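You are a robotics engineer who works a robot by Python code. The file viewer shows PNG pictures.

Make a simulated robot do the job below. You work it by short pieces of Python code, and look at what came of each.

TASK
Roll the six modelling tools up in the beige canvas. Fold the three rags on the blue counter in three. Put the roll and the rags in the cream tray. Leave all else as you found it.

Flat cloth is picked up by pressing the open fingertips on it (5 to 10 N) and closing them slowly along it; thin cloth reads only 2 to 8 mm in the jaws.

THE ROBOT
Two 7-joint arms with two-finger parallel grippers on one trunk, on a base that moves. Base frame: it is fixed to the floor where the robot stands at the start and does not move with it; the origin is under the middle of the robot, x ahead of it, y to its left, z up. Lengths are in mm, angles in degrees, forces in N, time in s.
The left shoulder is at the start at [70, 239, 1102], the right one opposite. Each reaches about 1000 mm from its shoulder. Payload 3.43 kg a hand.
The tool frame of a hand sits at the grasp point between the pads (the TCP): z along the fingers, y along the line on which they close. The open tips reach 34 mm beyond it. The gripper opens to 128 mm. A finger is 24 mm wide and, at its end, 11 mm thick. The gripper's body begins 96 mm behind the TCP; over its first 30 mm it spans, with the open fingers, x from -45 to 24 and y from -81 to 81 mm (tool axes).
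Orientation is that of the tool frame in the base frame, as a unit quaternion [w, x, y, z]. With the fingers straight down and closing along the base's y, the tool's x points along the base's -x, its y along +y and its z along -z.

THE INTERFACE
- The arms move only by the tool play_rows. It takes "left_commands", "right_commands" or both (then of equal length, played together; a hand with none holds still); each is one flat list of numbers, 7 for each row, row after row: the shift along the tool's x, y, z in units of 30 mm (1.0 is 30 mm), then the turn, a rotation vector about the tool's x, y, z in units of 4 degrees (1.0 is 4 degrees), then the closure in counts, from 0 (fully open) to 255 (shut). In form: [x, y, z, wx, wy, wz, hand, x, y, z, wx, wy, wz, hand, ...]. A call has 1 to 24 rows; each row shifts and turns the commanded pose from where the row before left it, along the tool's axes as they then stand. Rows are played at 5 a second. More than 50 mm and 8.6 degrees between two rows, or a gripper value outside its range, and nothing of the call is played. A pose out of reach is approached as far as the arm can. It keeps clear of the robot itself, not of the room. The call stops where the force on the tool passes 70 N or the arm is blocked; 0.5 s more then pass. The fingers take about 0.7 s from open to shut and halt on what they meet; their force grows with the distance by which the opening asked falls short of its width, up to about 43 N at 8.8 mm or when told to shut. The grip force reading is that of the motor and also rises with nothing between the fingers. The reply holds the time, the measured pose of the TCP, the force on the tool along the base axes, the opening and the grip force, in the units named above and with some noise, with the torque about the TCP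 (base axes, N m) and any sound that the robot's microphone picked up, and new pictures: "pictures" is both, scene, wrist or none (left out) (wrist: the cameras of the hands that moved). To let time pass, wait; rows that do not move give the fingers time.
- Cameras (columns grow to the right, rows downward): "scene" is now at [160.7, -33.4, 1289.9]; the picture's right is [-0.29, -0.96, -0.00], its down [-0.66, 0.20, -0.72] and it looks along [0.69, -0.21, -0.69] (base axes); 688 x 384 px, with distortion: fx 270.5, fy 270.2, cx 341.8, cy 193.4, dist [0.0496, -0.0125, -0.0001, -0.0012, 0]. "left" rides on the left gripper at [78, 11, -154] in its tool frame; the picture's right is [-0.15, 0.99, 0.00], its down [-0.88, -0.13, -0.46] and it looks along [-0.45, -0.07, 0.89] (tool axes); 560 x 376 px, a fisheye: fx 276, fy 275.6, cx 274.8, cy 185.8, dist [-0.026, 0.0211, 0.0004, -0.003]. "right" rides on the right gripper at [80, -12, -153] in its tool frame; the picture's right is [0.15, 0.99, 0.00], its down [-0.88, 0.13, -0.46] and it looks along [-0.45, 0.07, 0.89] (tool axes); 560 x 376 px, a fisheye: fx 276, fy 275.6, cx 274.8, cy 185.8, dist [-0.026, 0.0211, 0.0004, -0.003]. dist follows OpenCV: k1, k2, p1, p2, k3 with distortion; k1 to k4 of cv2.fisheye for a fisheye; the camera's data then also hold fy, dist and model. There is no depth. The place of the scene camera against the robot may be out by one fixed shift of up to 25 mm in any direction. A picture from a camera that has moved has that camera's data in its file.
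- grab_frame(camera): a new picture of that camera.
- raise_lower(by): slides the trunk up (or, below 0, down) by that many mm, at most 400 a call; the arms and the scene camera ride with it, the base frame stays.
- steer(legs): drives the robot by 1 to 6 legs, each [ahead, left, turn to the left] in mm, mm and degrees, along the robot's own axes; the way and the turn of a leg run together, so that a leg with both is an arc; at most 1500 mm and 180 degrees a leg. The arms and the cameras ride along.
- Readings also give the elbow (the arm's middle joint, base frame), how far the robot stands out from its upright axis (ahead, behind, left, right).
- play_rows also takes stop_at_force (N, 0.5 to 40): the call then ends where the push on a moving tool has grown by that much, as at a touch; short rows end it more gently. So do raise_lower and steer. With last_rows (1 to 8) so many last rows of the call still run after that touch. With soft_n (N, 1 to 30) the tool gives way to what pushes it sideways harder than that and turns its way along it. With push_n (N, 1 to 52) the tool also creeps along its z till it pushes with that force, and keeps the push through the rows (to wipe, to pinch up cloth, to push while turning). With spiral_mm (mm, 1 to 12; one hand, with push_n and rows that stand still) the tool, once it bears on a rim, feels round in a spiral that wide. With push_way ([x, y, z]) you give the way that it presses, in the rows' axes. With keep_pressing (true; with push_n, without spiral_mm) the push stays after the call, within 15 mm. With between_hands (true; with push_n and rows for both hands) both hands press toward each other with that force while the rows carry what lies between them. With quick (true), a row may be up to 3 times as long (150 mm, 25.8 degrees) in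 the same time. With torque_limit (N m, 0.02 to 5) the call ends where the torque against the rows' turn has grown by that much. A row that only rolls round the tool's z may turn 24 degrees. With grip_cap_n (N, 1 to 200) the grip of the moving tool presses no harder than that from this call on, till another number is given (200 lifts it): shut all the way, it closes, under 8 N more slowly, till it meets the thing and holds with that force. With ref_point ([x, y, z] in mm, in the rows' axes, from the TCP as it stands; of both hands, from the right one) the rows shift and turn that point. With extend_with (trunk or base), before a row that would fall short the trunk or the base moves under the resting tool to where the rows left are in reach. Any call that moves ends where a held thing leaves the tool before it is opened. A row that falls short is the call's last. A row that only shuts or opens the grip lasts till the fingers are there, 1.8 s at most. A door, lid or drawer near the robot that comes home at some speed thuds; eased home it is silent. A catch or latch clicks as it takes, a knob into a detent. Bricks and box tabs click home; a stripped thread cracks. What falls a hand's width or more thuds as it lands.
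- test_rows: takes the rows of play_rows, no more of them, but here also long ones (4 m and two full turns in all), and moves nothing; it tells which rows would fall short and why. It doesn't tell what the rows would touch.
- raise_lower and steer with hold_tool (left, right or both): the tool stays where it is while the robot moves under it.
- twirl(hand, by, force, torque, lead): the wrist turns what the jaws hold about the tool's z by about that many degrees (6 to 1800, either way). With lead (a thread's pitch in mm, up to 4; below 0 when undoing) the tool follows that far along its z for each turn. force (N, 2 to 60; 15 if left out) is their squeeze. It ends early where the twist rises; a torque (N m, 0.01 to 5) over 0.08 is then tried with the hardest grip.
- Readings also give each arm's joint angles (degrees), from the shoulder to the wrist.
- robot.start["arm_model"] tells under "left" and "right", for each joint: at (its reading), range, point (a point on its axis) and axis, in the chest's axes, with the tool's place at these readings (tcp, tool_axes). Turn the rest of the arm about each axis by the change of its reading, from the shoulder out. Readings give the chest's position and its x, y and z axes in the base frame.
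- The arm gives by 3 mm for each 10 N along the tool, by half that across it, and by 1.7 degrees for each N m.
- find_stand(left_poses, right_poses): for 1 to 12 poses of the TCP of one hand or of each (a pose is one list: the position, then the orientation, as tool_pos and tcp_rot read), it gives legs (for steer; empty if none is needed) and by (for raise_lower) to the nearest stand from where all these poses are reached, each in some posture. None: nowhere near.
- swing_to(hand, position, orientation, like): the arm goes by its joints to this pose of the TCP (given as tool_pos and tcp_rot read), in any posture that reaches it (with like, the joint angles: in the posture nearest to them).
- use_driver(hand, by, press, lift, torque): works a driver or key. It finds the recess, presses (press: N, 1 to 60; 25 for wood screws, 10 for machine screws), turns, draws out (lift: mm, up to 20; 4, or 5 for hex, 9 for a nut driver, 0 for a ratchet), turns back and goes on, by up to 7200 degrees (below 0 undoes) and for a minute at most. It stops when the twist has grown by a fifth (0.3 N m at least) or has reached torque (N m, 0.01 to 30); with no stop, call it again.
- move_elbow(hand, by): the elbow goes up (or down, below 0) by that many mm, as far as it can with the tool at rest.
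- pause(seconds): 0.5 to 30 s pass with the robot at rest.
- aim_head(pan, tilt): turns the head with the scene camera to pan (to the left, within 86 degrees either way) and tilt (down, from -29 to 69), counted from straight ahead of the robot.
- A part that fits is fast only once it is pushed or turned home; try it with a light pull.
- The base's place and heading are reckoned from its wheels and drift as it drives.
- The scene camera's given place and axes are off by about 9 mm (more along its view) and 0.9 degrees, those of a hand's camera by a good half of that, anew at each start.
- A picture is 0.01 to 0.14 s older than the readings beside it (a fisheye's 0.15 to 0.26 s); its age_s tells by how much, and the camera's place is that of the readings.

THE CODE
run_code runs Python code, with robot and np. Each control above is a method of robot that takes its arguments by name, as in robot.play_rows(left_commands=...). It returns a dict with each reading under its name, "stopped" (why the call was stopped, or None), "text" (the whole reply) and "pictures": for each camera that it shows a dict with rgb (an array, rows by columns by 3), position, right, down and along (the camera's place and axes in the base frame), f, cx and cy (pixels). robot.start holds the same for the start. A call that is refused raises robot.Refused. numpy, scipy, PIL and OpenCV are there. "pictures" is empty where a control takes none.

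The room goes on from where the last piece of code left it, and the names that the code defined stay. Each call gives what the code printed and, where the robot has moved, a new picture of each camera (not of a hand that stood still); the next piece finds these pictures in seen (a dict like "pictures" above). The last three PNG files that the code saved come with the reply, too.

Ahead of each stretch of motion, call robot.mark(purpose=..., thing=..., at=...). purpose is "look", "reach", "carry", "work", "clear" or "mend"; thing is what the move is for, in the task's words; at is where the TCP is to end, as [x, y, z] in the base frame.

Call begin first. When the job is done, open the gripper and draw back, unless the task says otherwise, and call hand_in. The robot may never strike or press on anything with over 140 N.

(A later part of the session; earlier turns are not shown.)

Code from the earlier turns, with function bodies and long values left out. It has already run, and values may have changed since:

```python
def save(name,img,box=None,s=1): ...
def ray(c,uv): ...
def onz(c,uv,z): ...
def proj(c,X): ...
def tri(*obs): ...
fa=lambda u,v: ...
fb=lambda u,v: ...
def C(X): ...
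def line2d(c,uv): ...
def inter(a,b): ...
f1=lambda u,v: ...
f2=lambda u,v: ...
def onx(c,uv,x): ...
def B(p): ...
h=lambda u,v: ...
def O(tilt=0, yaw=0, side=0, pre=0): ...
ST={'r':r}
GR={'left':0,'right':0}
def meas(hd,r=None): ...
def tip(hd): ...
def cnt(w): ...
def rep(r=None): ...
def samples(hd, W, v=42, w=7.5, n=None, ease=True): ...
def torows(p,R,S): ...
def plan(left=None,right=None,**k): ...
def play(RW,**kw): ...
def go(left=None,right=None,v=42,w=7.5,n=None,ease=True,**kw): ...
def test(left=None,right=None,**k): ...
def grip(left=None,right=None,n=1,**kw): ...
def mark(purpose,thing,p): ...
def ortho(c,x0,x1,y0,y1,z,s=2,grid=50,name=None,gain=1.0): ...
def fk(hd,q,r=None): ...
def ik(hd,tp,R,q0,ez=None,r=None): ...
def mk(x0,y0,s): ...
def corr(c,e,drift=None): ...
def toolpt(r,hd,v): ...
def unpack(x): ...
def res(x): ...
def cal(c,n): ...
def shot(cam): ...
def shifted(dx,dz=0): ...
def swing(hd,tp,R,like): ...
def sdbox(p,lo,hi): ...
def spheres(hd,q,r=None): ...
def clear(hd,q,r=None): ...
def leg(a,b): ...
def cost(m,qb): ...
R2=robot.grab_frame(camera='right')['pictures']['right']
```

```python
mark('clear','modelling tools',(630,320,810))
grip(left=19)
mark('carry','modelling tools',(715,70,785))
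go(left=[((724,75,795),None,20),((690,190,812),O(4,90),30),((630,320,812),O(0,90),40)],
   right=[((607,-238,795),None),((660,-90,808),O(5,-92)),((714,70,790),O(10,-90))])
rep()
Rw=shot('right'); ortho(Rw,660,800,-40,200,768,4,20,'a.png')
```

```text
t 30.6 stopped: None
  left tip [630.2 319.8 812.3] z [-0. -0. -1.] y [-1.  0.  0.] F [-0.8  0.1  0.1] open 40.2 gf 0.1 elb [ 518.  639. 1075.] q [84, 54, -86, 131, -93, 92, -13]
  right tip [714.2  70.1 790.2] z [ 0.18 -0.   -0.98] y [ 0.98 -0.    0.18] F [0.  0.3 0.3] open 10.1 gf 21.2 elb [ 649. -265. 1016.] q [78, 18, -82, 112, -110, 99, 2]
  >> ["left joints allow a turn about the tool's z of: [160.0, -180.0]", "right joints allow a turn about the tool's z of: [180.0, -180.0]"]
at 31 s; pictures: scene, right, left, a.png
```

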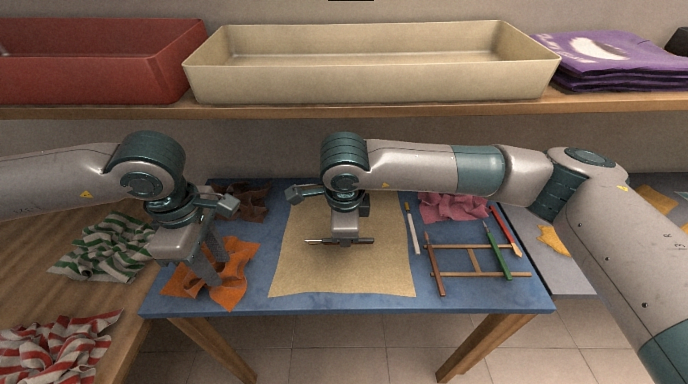

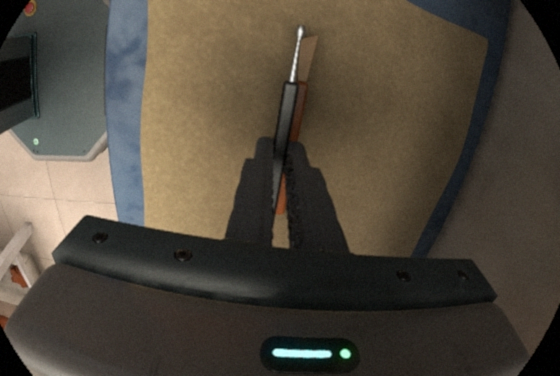

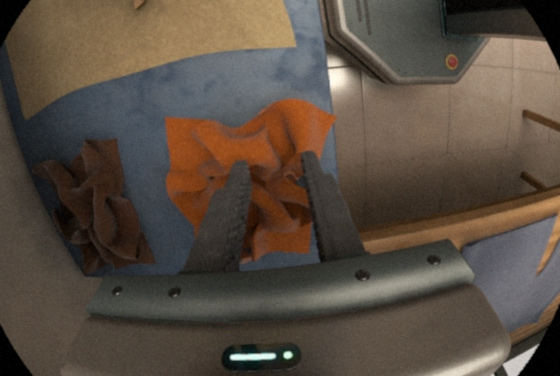

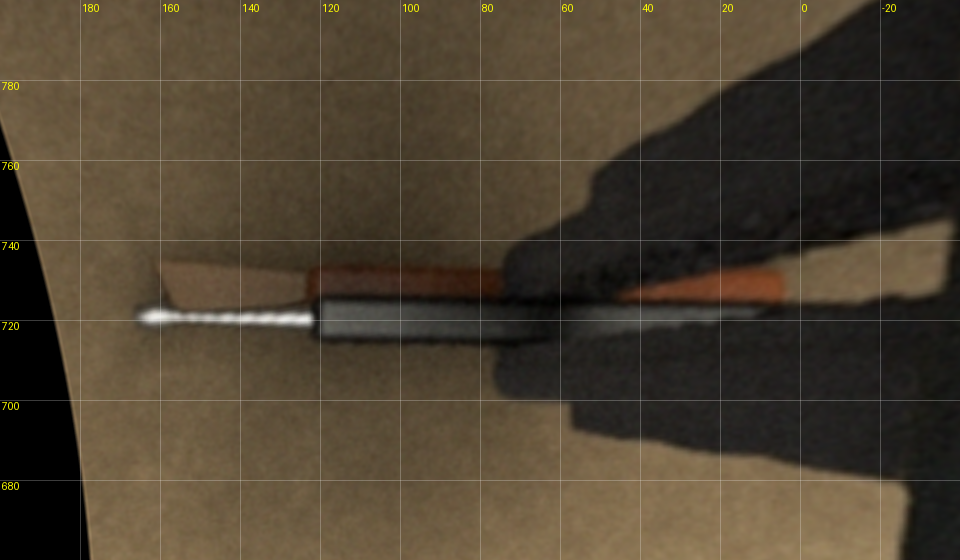

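```python
mark('carry','modelling tools',(715,70,775))
go(right=[((715.5,70,775),None,None,8)])
grip(right=18)
mark('reach','modelling tools',(668,-124,770))
go(right=[((710,62,803),O(9,-93),20),((680,-70,820),O(3,-155),27),((668,-124,800),O(0,-180),28)])
rep()
Rw=shot('right'); ortho(Rw,560,900,-200,200,772,3,20,'a.png')
Sc=shot('scene'); ortho(Sc,660,800,-40,200,768,4,20,'b.png')
```

```text
t 35.6 stopped: None
  left tip [630.8 319.3 812.4] z [-0.  0. -1.] y [-1. -0.  0.] F [-0.2  0.5  0.2] open 40.2 gf 0.1 elb [ 519.  639. 1075.] q [84, 54, -86, 131, -93, 92, -13]
  right tip [ 668.6 -125.3  799.9] z [ 0.  0. -1.] y [ 0. -1. -0.] F [0.  0.2 0.3] open 26.9 gf 0.1 elb [ 559. -445. 1033.] q [77, 45, -78, 124, -97, 97, 77]
  >> ["right joints allow a turn about the tool's z of: [90.0, -250.0]"]
at 36 s; pictures: scene, right, a.png, b.png
```

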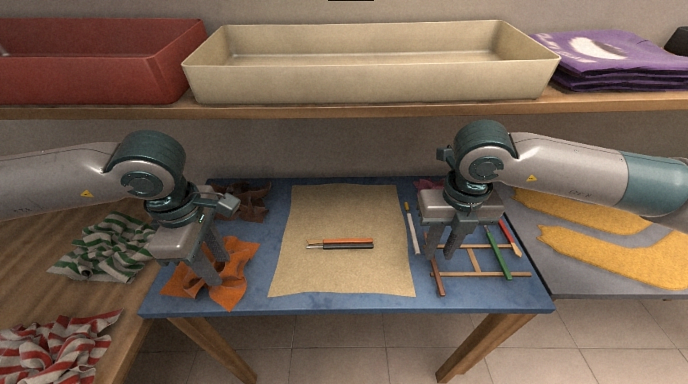

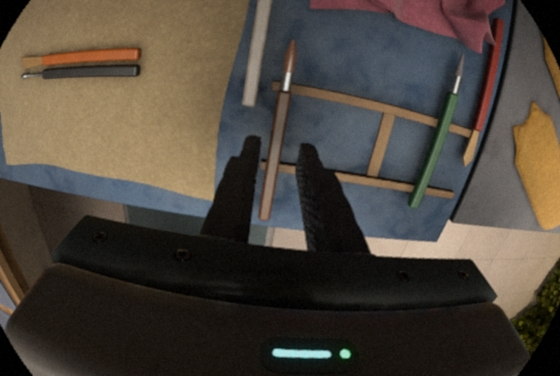

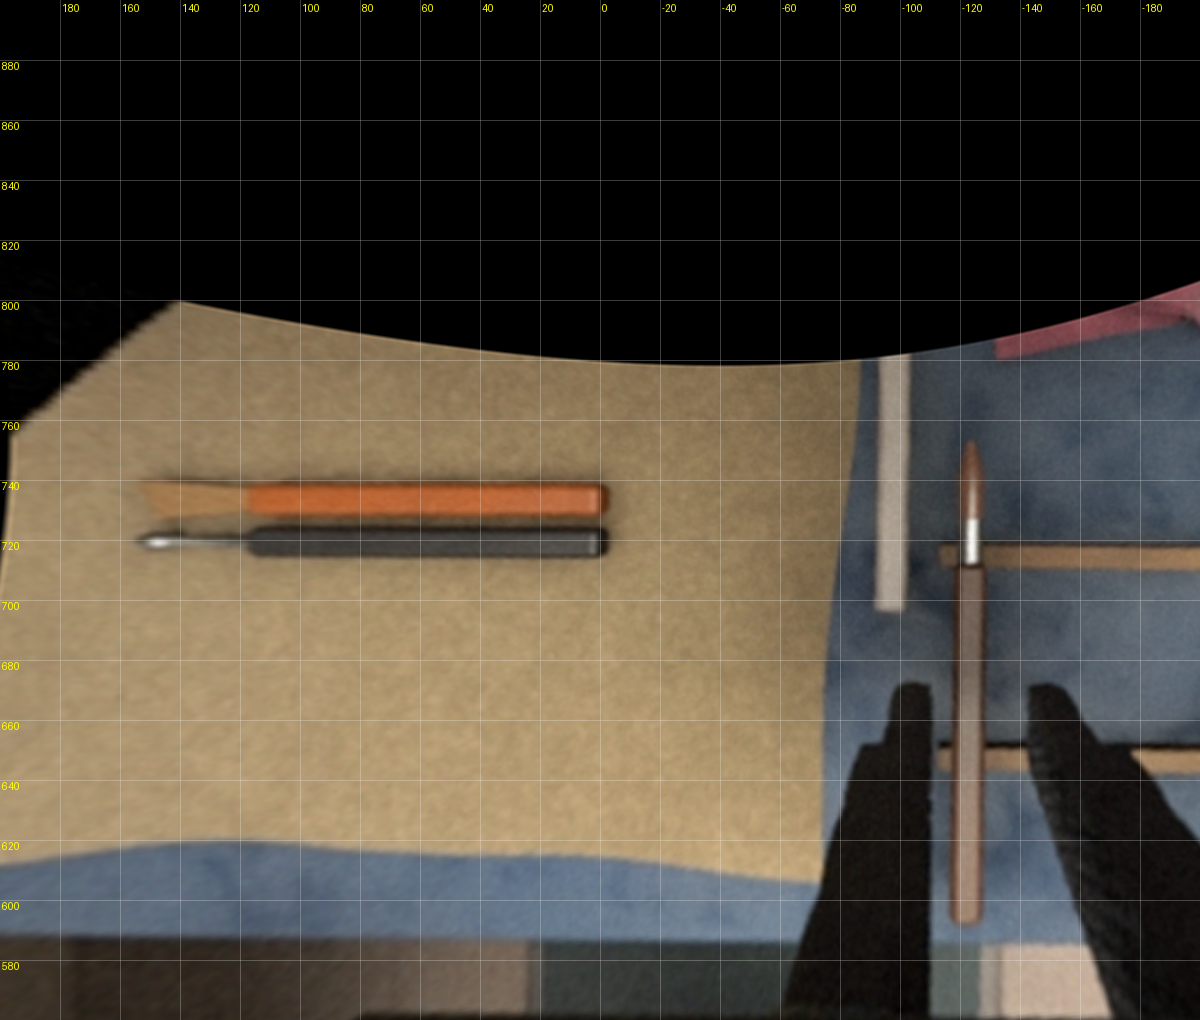

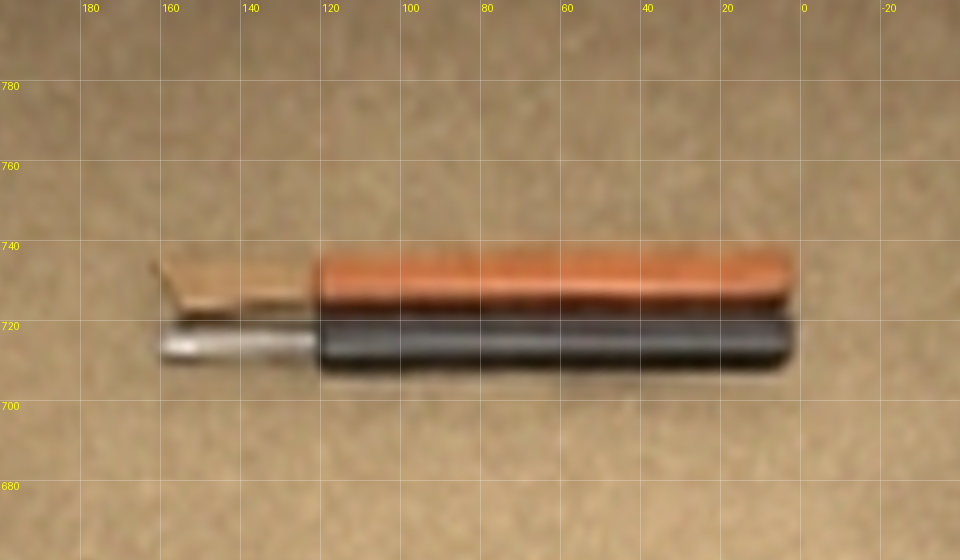

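```python
mark('reach','modelling tools',(668,-123,768))
go(right=[((668,-123,768),O(0,-180.5),None,14)])
grip(right=0); print(ST['r']['right_opening'],ST['r']['right_force'])
mark('carry','modelling tools',(702,78,775))
go(right=[((668,-120,795),),((690,10,806),O(7,-115)),((702,78,790),O(10,-90)),((702,78,774),None,None,10)])
rep()
Rw=shot('right'); ortho(Rw,660,800,-40,200,768,4,20,'b.png')
grip(right=18)
mark('reach','modelling tools',(686,-274,770))
go(right=[((697,70,803),O(9,-93),20),((686,-190,822),O(3,-165),27),((686,-273,800),O(0,-182),28)])
rep()
Rw=shot('right'); ortho(Rw,560,900,-360,-60,772,3,20,'a.png')
Sc=shot('scene'); ortho(Sc,660,800,-40,200,768,4,20,'c.png')
```

```text
10.1 [-0.8, -0.3, 1.9]
t 42.2 stopped: None
  left tip [630.5 320.  812.4] z [-0. -0. -1.] y [-1.  0.  0.] F [-0.6  1.2  0.6] open 40.2 gf 0.2 elb [ 518.  639. 1075.] q [84, 54, -86, 131, -93, 92, -13]
  right tip [701.9  78.3 774.1] z [ 0.17  0.01 -0.99] y [ 0.99 -0.    0.17] F [-0.2 -0.1  1. ] open 10.1 gf 23.9 elb [ 654. -263. 1038.] q [81, 18, -89, 114, -108, 92, 6]
  >> ["right joints allow a turn about the tool's z of: [170.0, -180.0]"]
t 46.9 stopped: None
  left tip [630.5 318.9 812.6] z [-0.  0. -1.] y [-1.  0.  0.] F [0.  0.3 0.8] open 40.2 gf 0.1 elb [ 518.  639. 1075.] q [84, 54, -86, 131, -93, 92, -13]
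  right tip [ 685.3 -273.5  801.1] z [-0. -0. -1.] y [-0.04 -1.    0.  ] F [-0.1  0.6  0.6] open 26.9 gf 0.0 elb [ 464. -530. 1053.] q [76, 62, -77, 118, -95, 94, 57]
  >> ["right joints allow a turn about the tool's z of: [110.0, -230.0]"]
at 47 s; pictures: scene, right, b.png, a.png, c.png
```

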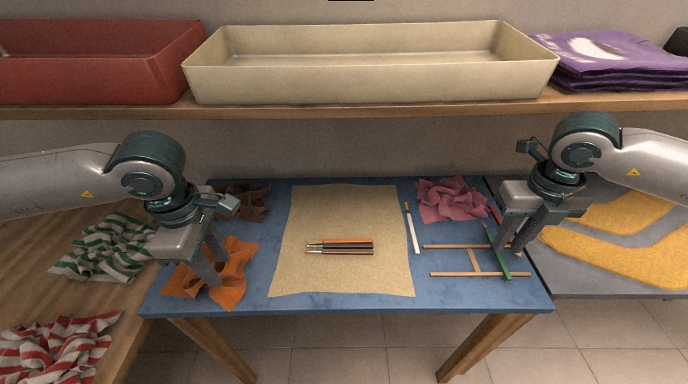

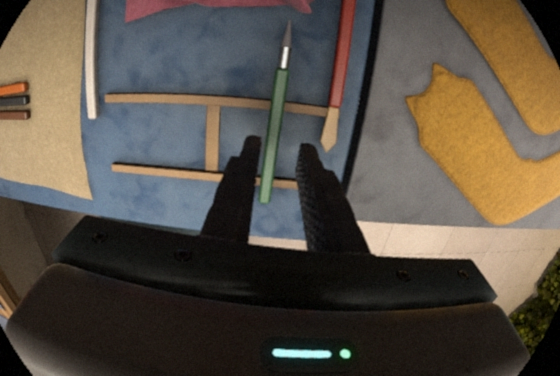

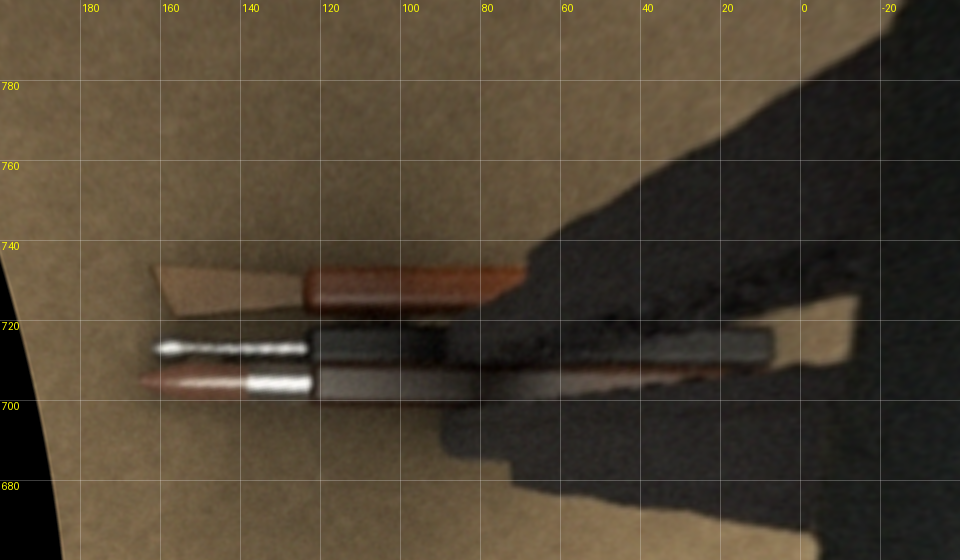

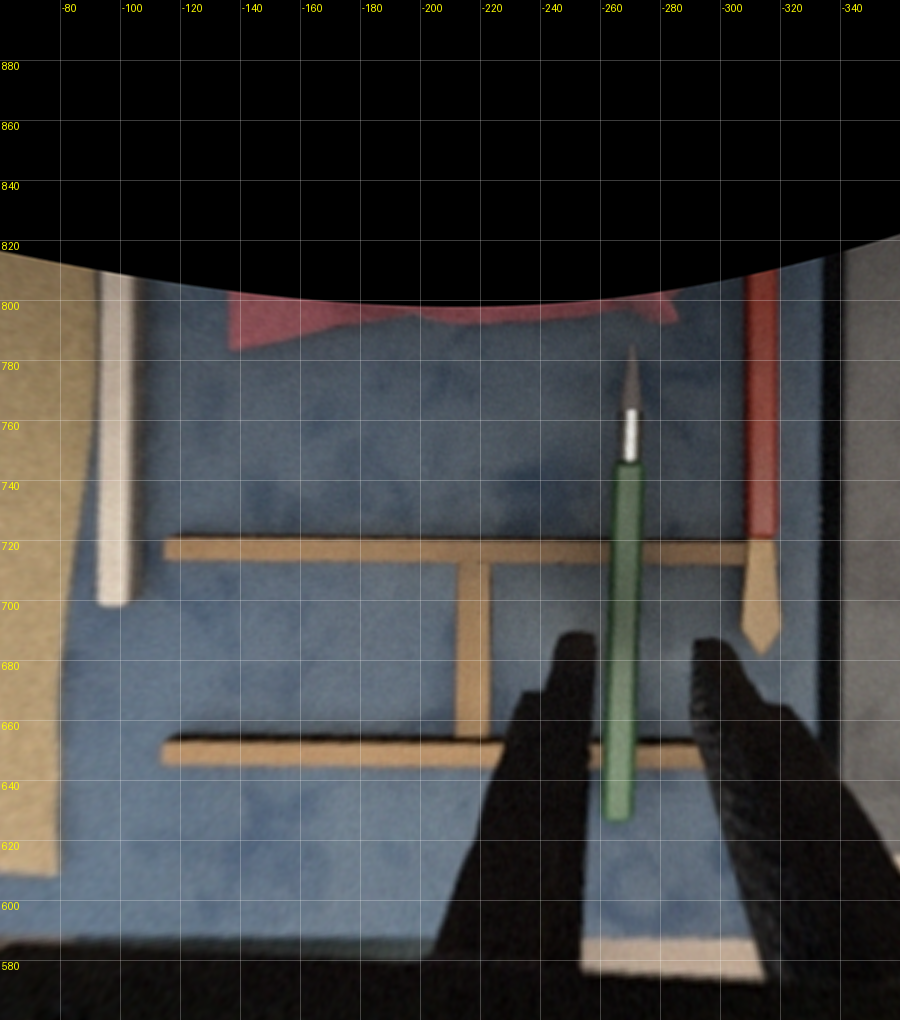

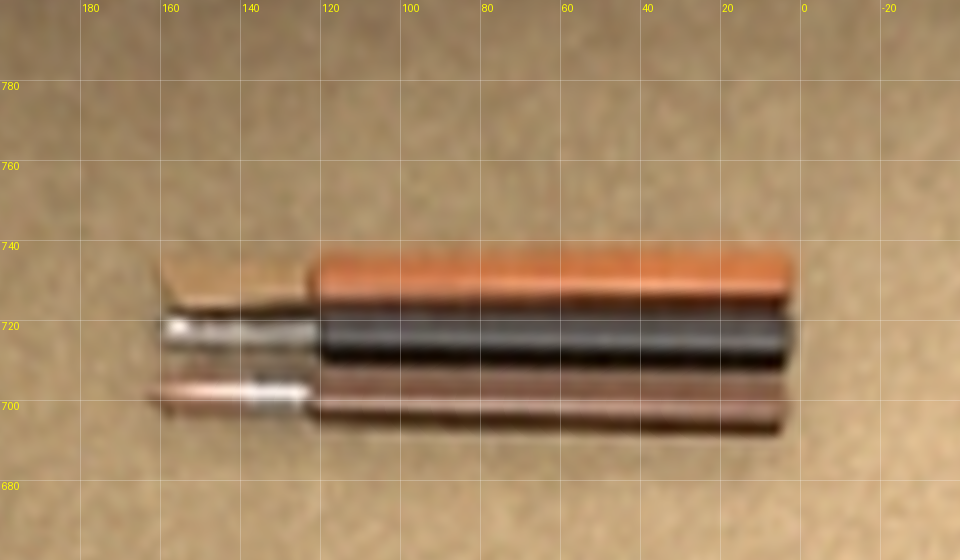

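```python
mark('reach','modelling tools',(686,-269,768))
go(right=[((686,-269.5,768),O(0,-182),None,14)])
grip(right=0); print(ST['r']['right_opening'],ST['r']['right_force'])
mark('carry','modelling tools',(727,64,776))
go(right=[((686,-266,797),),((700,-60,812),O(8,-125)),((727,64,794),O(11,-90)),((727.5,64,776),None,None,9)])
rep()
grip(right=17)
mark('reach','modelling tools',(756,-97,765))
go(right=[((723,60,803),O(11,-93),19),((740,-50,815),O(16,-150),24),((752,-97,795),O(18,-180),24)])
rep()
Rw=shot('right'); ortho(Rw,640,900,-200,200,769,3,20,'a.png')
Sc=shot('scene'); ortho(Sc,660,800,-40,200,772,4,20,'c.png')
```

```text
10.1 [-0.3, 0.1, 0.6]
t 54.2 stopped: None
  left tip [630.5 320.  812.3] z [-0. -0. -1.] y [-1.  0.  0.] F [-0.4 -0.2  0.7] open 40.2 gf 0.0 elb [ 518.  639. 1075.] q [84, 54, -86, 131, -93, 92, -13]
  right tip [729.2  63.2 776.6] z [ 0.2   0.   -0.98] y [ 0.98 -0.01  0.2 ] F [0.  0.2 0.6] open 10.1 gf 18.3 elb [ 651. -276. 1040.] q [82, 19, -89, 111, -110, 92, 2]
  >> ["right joints allow a turn about the tool's z of: [180.0, -180.0]"]
t 58.2 stopped: None
  left tip [630.6 319.5 812.5] z [-0.  0. -1.] y [-1.  0.  0.] F [-0.4  0.4  0.4] open 40.2 gf 0.0 elb [ 518.  639. 1075.] q [84, 54, -86, 131, -93, 92, -13]
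  right tip [752.4 -96.8 794.9] z [ 0.31  0.   -0.95] y [ 0. -1. -0.] F [-0.5  0.2  0.8] open 23.0 gf 0.0 elb [ 574. -419. 1005.] q [73, 40, -76, 122, -118, 95, 77]
  >> ["right joints allow a turn about the tool's z of: [100.0, -260.0]"]
at 58 s; pictures: scene, right, a.png, c.png
```

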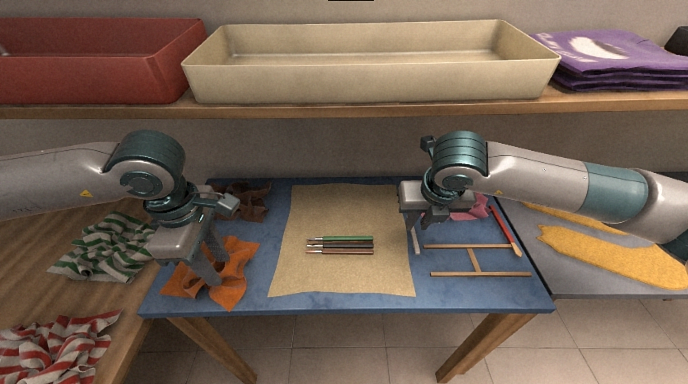

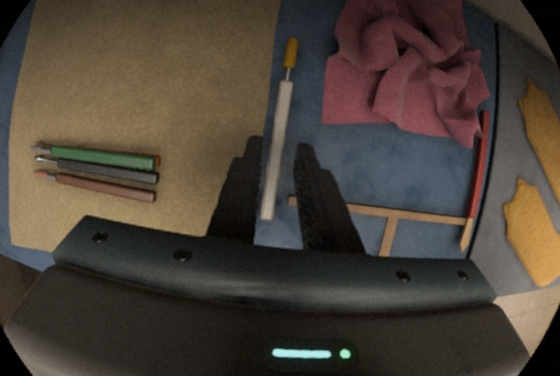

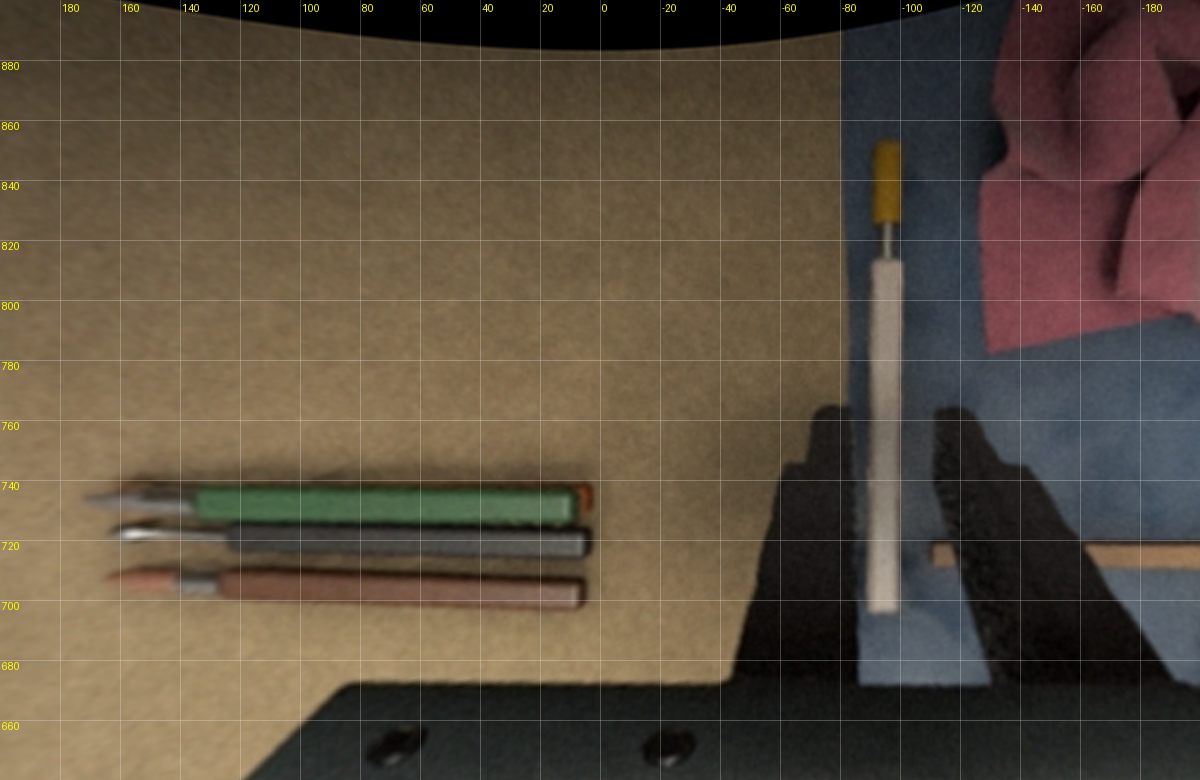

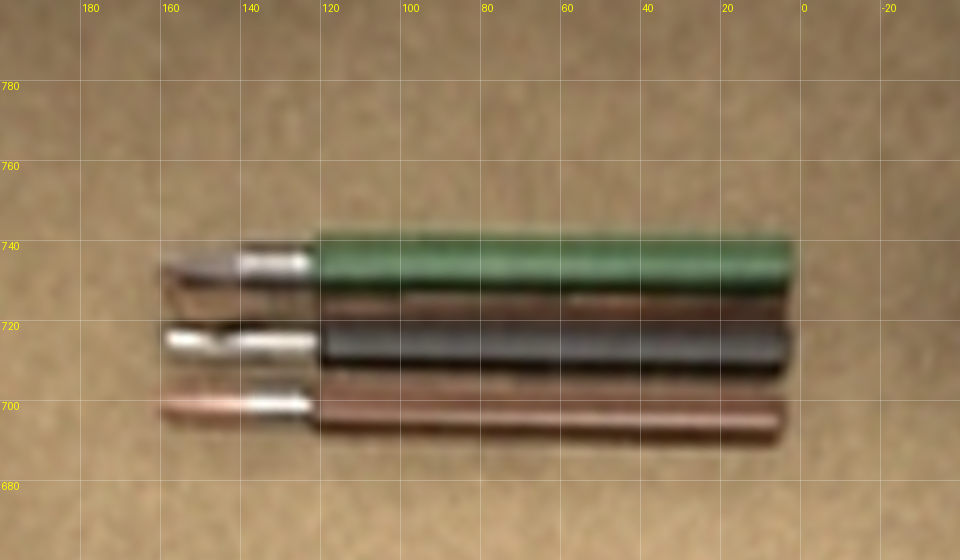

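```python
mark('reach','modelling tools',(737,-96,766))
go(right=[((737,-96,778),O(10,-181),22),((737,-96,765.5),None,None,8)])
grip(right=0); print(ST['r']['right_opening'],ST['r']['right_force'])
mark('carry','modelling tools',(703,45,780))
go(right=[((735,-95,790),),((712,0,812),O(8,-115,pre=-7)),((702.5,45,797),O(8,-90,pre=-10)),((702.5,45,780),None,None,9)])
rep()
Rw=shot('right'); ortho(Rw,660,800,-40,200,776,4,20,'b.png')
grip(right=16)
mark('reach','modelling tools',(765,-315,770))
go(right=[((698,40,808),O(9,-93,pre=-9),19),((740,-200,825),O(15,-165),24),((762,-315,798),O(18,-180),24)])
rep()
Rw=shot('right'); ortho(Rw,640,900,-400,-200,771,3,20,'a.png')
Sc=shot('scene'); ortho(Sc,660,800,-40,200,776,4,20,'c.png')
```

```text
10.1 [0.0, 0.4, 0.4]
t 64.2 stopped: None
  left tip [630.5 319.8 812.4] z [-0. -0. -1.] y [-1.  0.  0.] F [-0.2  0.6  0.1] open 40.2 gf 0.0 elb [ 518.  639. 1075.] q [84, 54, -86, 131, -93, 92, -13]
  right tip [702.6  45.2 780.4] z [ 0.14  0.18 -0.97] y [ 0.99 -0.    0.14] F [0.  0.3 0.7] open 10.1 gf 17.0 elb [ 625. -338. 1017.] q [77, 28, -83, 118, -108, 86, -1]
  >> ["right joints allow a turn about the tool's z of: [180.0, -170.0]"]
t 69.2 stopped: None
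  left tip [630.7 318.8 812.7] z [-0.  0. -1.] y [-1.  0.  0.] F [-0.4  0.7  0.5] open 40.2 gf 0.0 elb [ 518.  639. 1075.] q [84, 54, -86, 131, -93, 92, -13]
  right tip [ 760.9 -314.8  797.3] z [ 0.31 -0.   -0.95] y [-0.01 -1.    0.  ] F [0.  0.3 0.5] open 25.0 gf 0.1 elb [ 429. -547. 1041.] q [70, 67, -72, 117, -111, 81, 50]
  >> ["right joints allow a turn about the tool's z of: [120.0, -220.0]"]
at 69 s; pictures: scene, right, b.png, a.png, c.png
```

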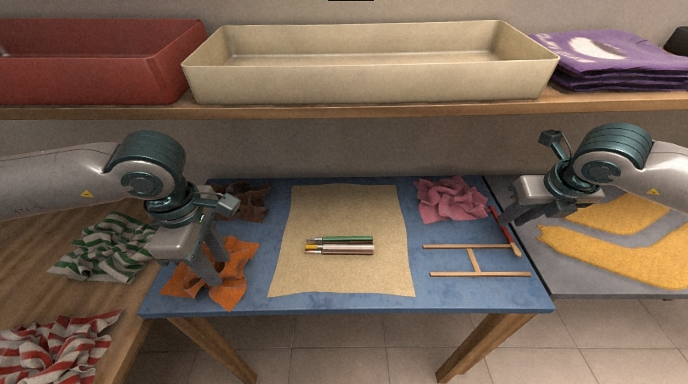

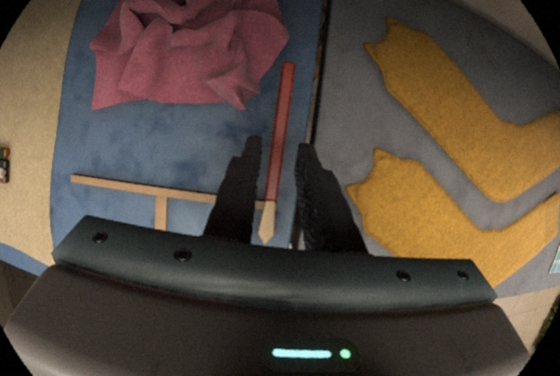

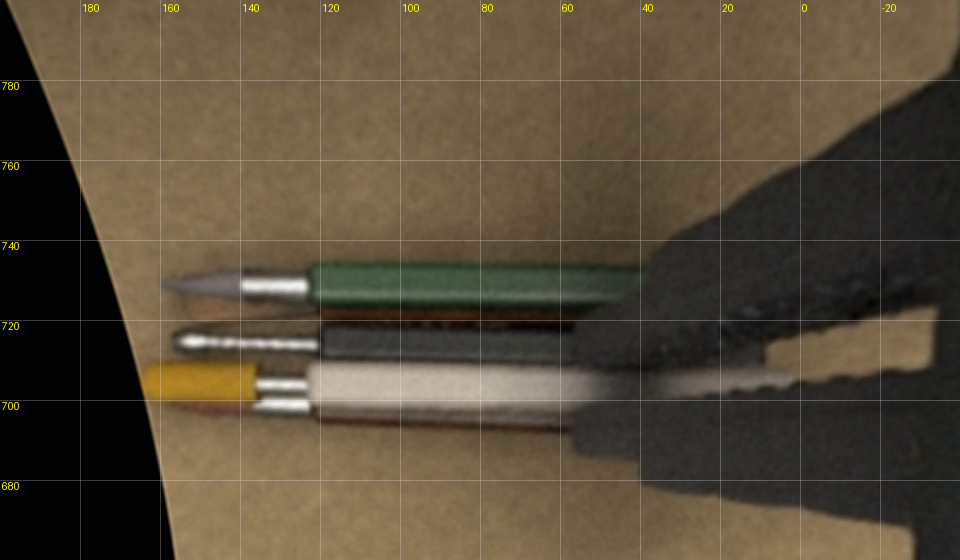

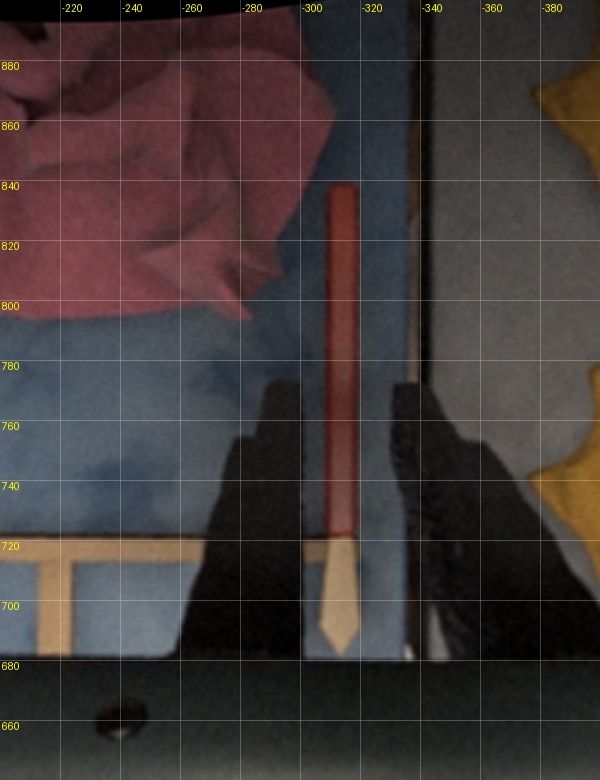

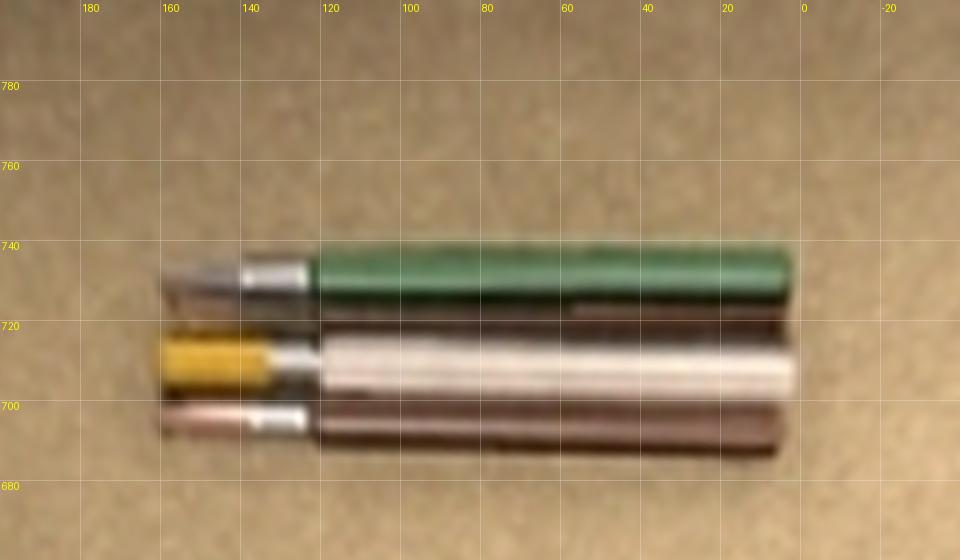

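```python
mark('reach','modelling tools',(756,-314,767))
go(right=[((756,-314,780),O(14,-180),24),((756,-314,767),None,None,8)])
grip(right=0); print(ST['r']['right_opening'],ST['r']['right_force'])
mark('carry','modelling tools',(717,58,788))
go(right=[((752,-312,797),),((725,-80,818),O(8,-125,pre=-12)),((717,58,803),O(7,-90,pre=-17)),((717,58,788),None,None,9)])
rep()
Rw=shot('right'); ortho(Rw,660,800,-40,200,780,4,20,'b.png')
Sc=shot('scene'); ortho(Sc,560,960,-120,260,762,2.5,20,'c.png')
```

```text
10.1 [0.2, 0.6, 0.6]
t 75.6 stopped: None
  left tip [630.4 319.7 812.4] z [-0. -0. -1.] y [-1.  0.  0.] F [-0.6  0.8  0.1] open 40.2 gf 0.1 elb [ 518.  639. 1075.] q [84, 54, -86, 131, -93, 92, -13]
  right tip [715.7  58.9 787.3] z [ 0.12  0.29 -0.95] y [ 0.99 -0.    0.13] F [-0.4  0.5  0.8] open 10.1 gf 20.1 elb [ 616. -351. 1006.] q [75, 30, -80, 116, -106, 80, -6]
  >> ["right joints allow a turn about the tool's z of: [190.0, -170.0]"]
at 76 s; pictures: scene, right, b.png, c.png
```

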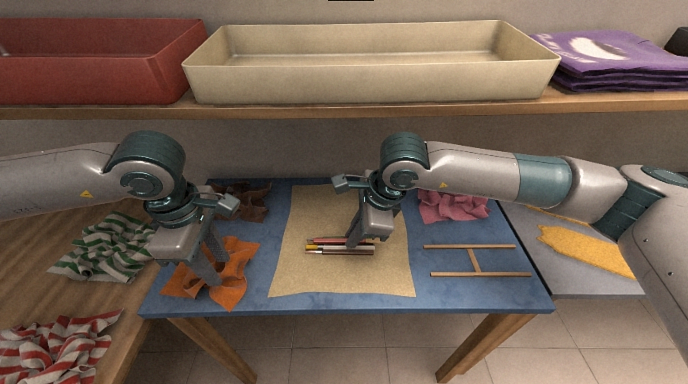

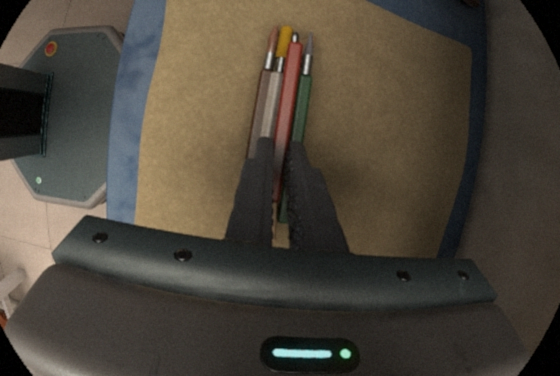

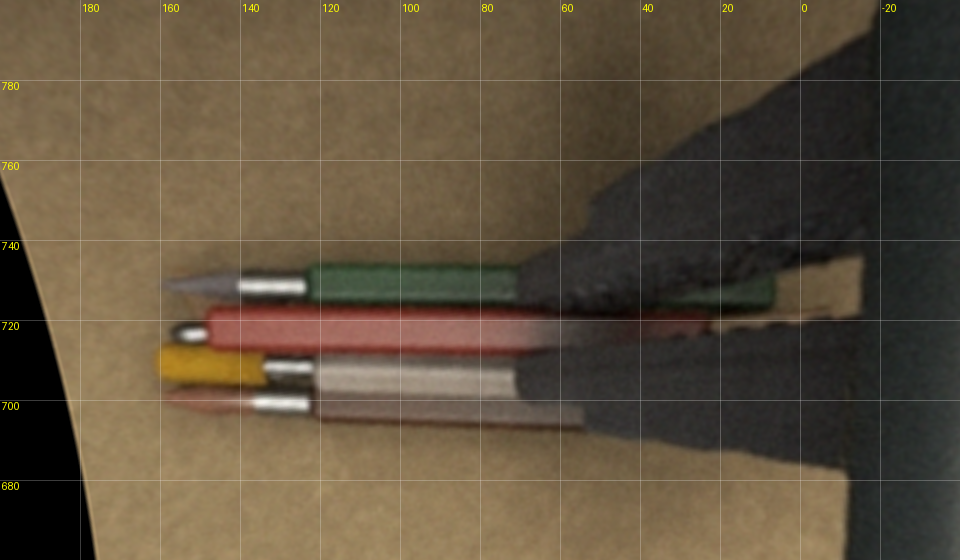

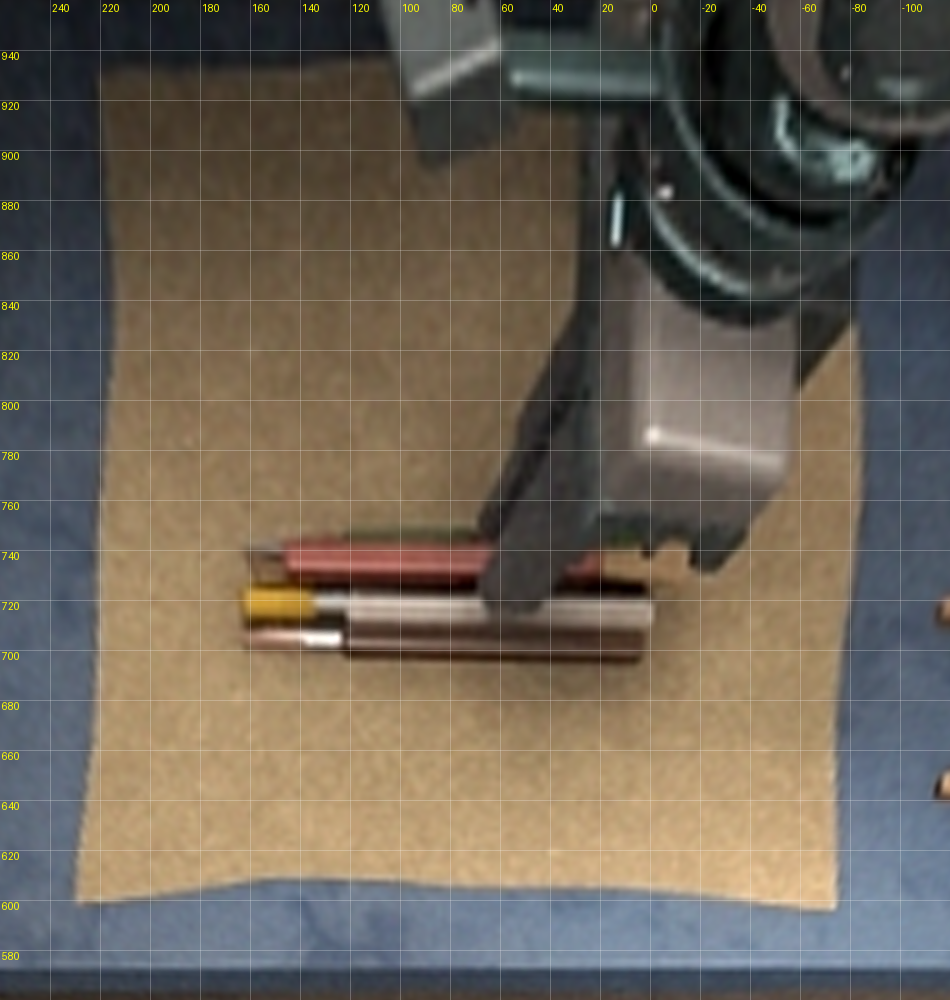

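```python
grip(right=16)
mark('reach','beige canvas',(610,-43,775))
go(right=[((713,52,812),O(7,-92,pre=-15),18),((650,-15,812),O(6,-150,pre=-4),32),((610,-43,778),O(4,-180),36)],
   left=[((622,240,808),O(3,150),38),((613,195,778),O(4,180),36)])
rep()
Rw=shot('right'); ortho(Rw,560,800,-140,260,762,3,20,'a.png')
Lw=shot('left'); ortho(Lw,560,800,-140,260,762,3,20,'b.png')
```

```text
t 81.0 stopped: None
  left tip [612.7 195.3 777.7] z [ 0.07  0.   -1.  ] y [-0. -1. -0.] F [-0.9  0.4  1. ] open 37.1 gf 0.0 elb [ 603.  532. 1030.] q [79, 35, -86, 133, -103, 95, 97]
  right tip [609.6 -44.  778.7] z [ 0.07 -0.   -1.  ] y [ 0. -1.  0.] F [0.3 0.6 0.4] open 35.9 gf 0.1 elb [ 601. -377.  998.] q [73, 34, -80, 134, -104, 100, 97]
  >> ["left joints allow a turn about the tool's z of: [270.0, -80.0]", "right joints allow a turn about the tool's z of: [80.0, -270.0]"]
at 81 s; pictures: scene, right, left, a.png, b.png
```

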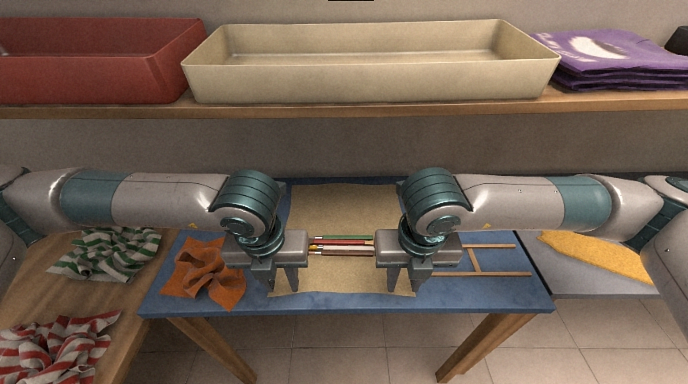

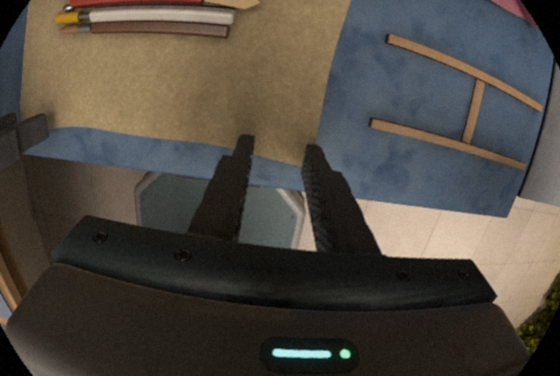

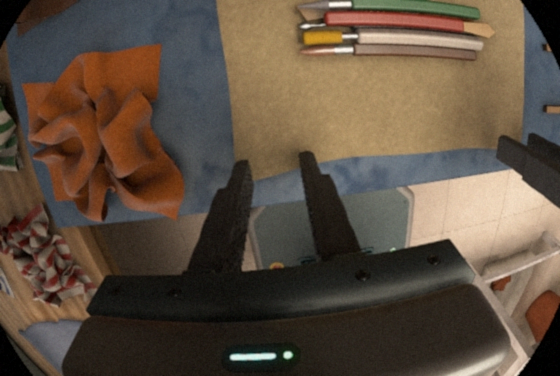

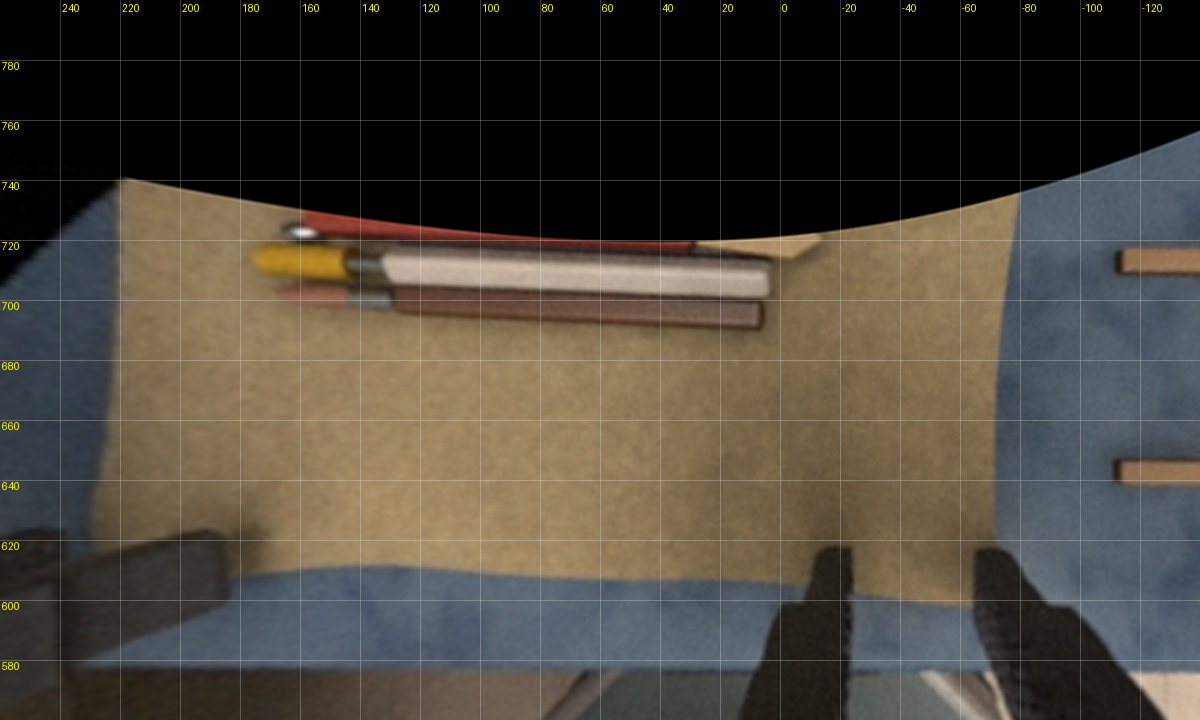

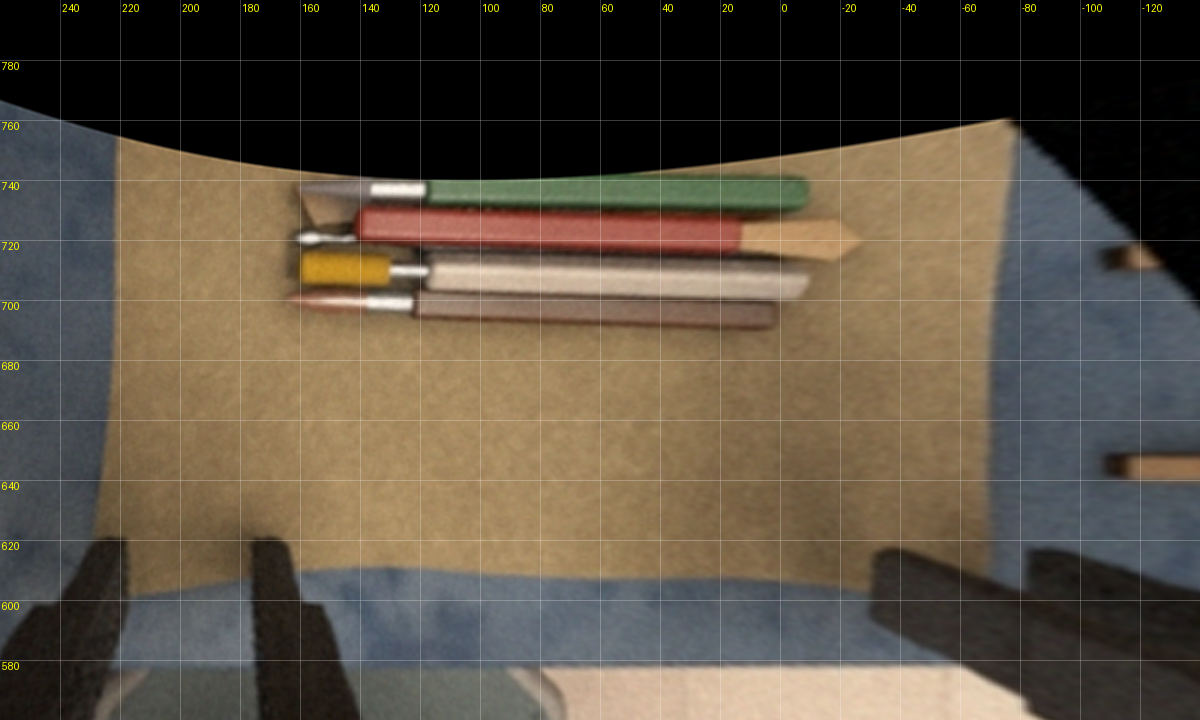

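```python
def press(hands,n=4,F=7):
    RW={hd:np.c_[np.zeros((n,6)),np.full(n,GR[hd])] for hd in hands}
    return play(RW,push_n=F)
def pinch(shift,n=7,F=7):
    # shift: {hand: counter-frame shift while the fingers close}
    RW={}
    for hd,s_ in shift.items():
        p,R=meas(hd); rw=np.zeros((n+1,7)); rw[:n,:3]=R.inv().apply(np.array(s_,float))/30/n
        rw[:n,6]=np.linspace(GR[hd],255,n+1)[1:]; rw[n,6]=255; RW[hd]=rw
    return play(RW,push_n=F,grip_cap_n=200)
mark('reach','beige canvas',(610,-43,762))
go(left=[((614,196,764),O(2,180),None,8)],right=[((610,-42,764),O(2,-180),None,8)])
press(['left','right']); rep()
pinch({'left':(0,-13,0),'right':(0,13,0)}); rep()
save('a.png',shot('left')['rgb'],(150,60,410,260),4);save('b.png',shot('right')['rgb'],(150,60,410,260),4)
```

```text
t 83.1 stopped: None
  left tip [613.8 196.3 761.6] z [ 0.03 -0.   -1.  ] y [-0. -1.  0.] F [-2.  -0.3  7.7] open 37.1 gf 0.1 elb [ 599.  535. 1019.] q [77, 35, -87, 131, -103, 94, 95]
  right tip [610.  -41.9 761.2] z [ 0.04  0.   -1.  ] y [ 0. -1. -0.] F [-0.9  0.1  8. ] open 35.9 gf 0.1 elb [ 596. -378.  986.] q [72, 34, -81, 132, -105, 99, 95]
  >> ["left joints allow a turn about the tool's z of: [270.0, -80.0]", "right joints allow a turn about the tool's z of: [80.0, -270.0]"]
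t 85.0 stopped: None
  left tip [614.2 183.6 761.6] z [ 0.03  0.   -1.  ] y [ 0. -1. -0.] F [-0.9  2.6  7.2] open 2.0 gf 43.0 elb [ 606.  521. 1017.] q [77, 33, -87, 130, -103, 94, 96]
  right tip [610.2 -29.8 761.2] z [ 0.03 -0.   -1.  ] y [ 0.01 -1.    0.  ] F [-0.4 -2.6  7.2] open 1.6 gf 43.1 elb [ 604. -364.  985.] q [72, 32, -81, 130, -105, 100, 96]
  >> ["left joints allow a turn about the tool's z of: [270.0, -80.0]", "right joints allow a turn about the tool's z of: [80.0, -270.0]"]
at 85 s; pictures: scene, right, left, a.png, b.png
```

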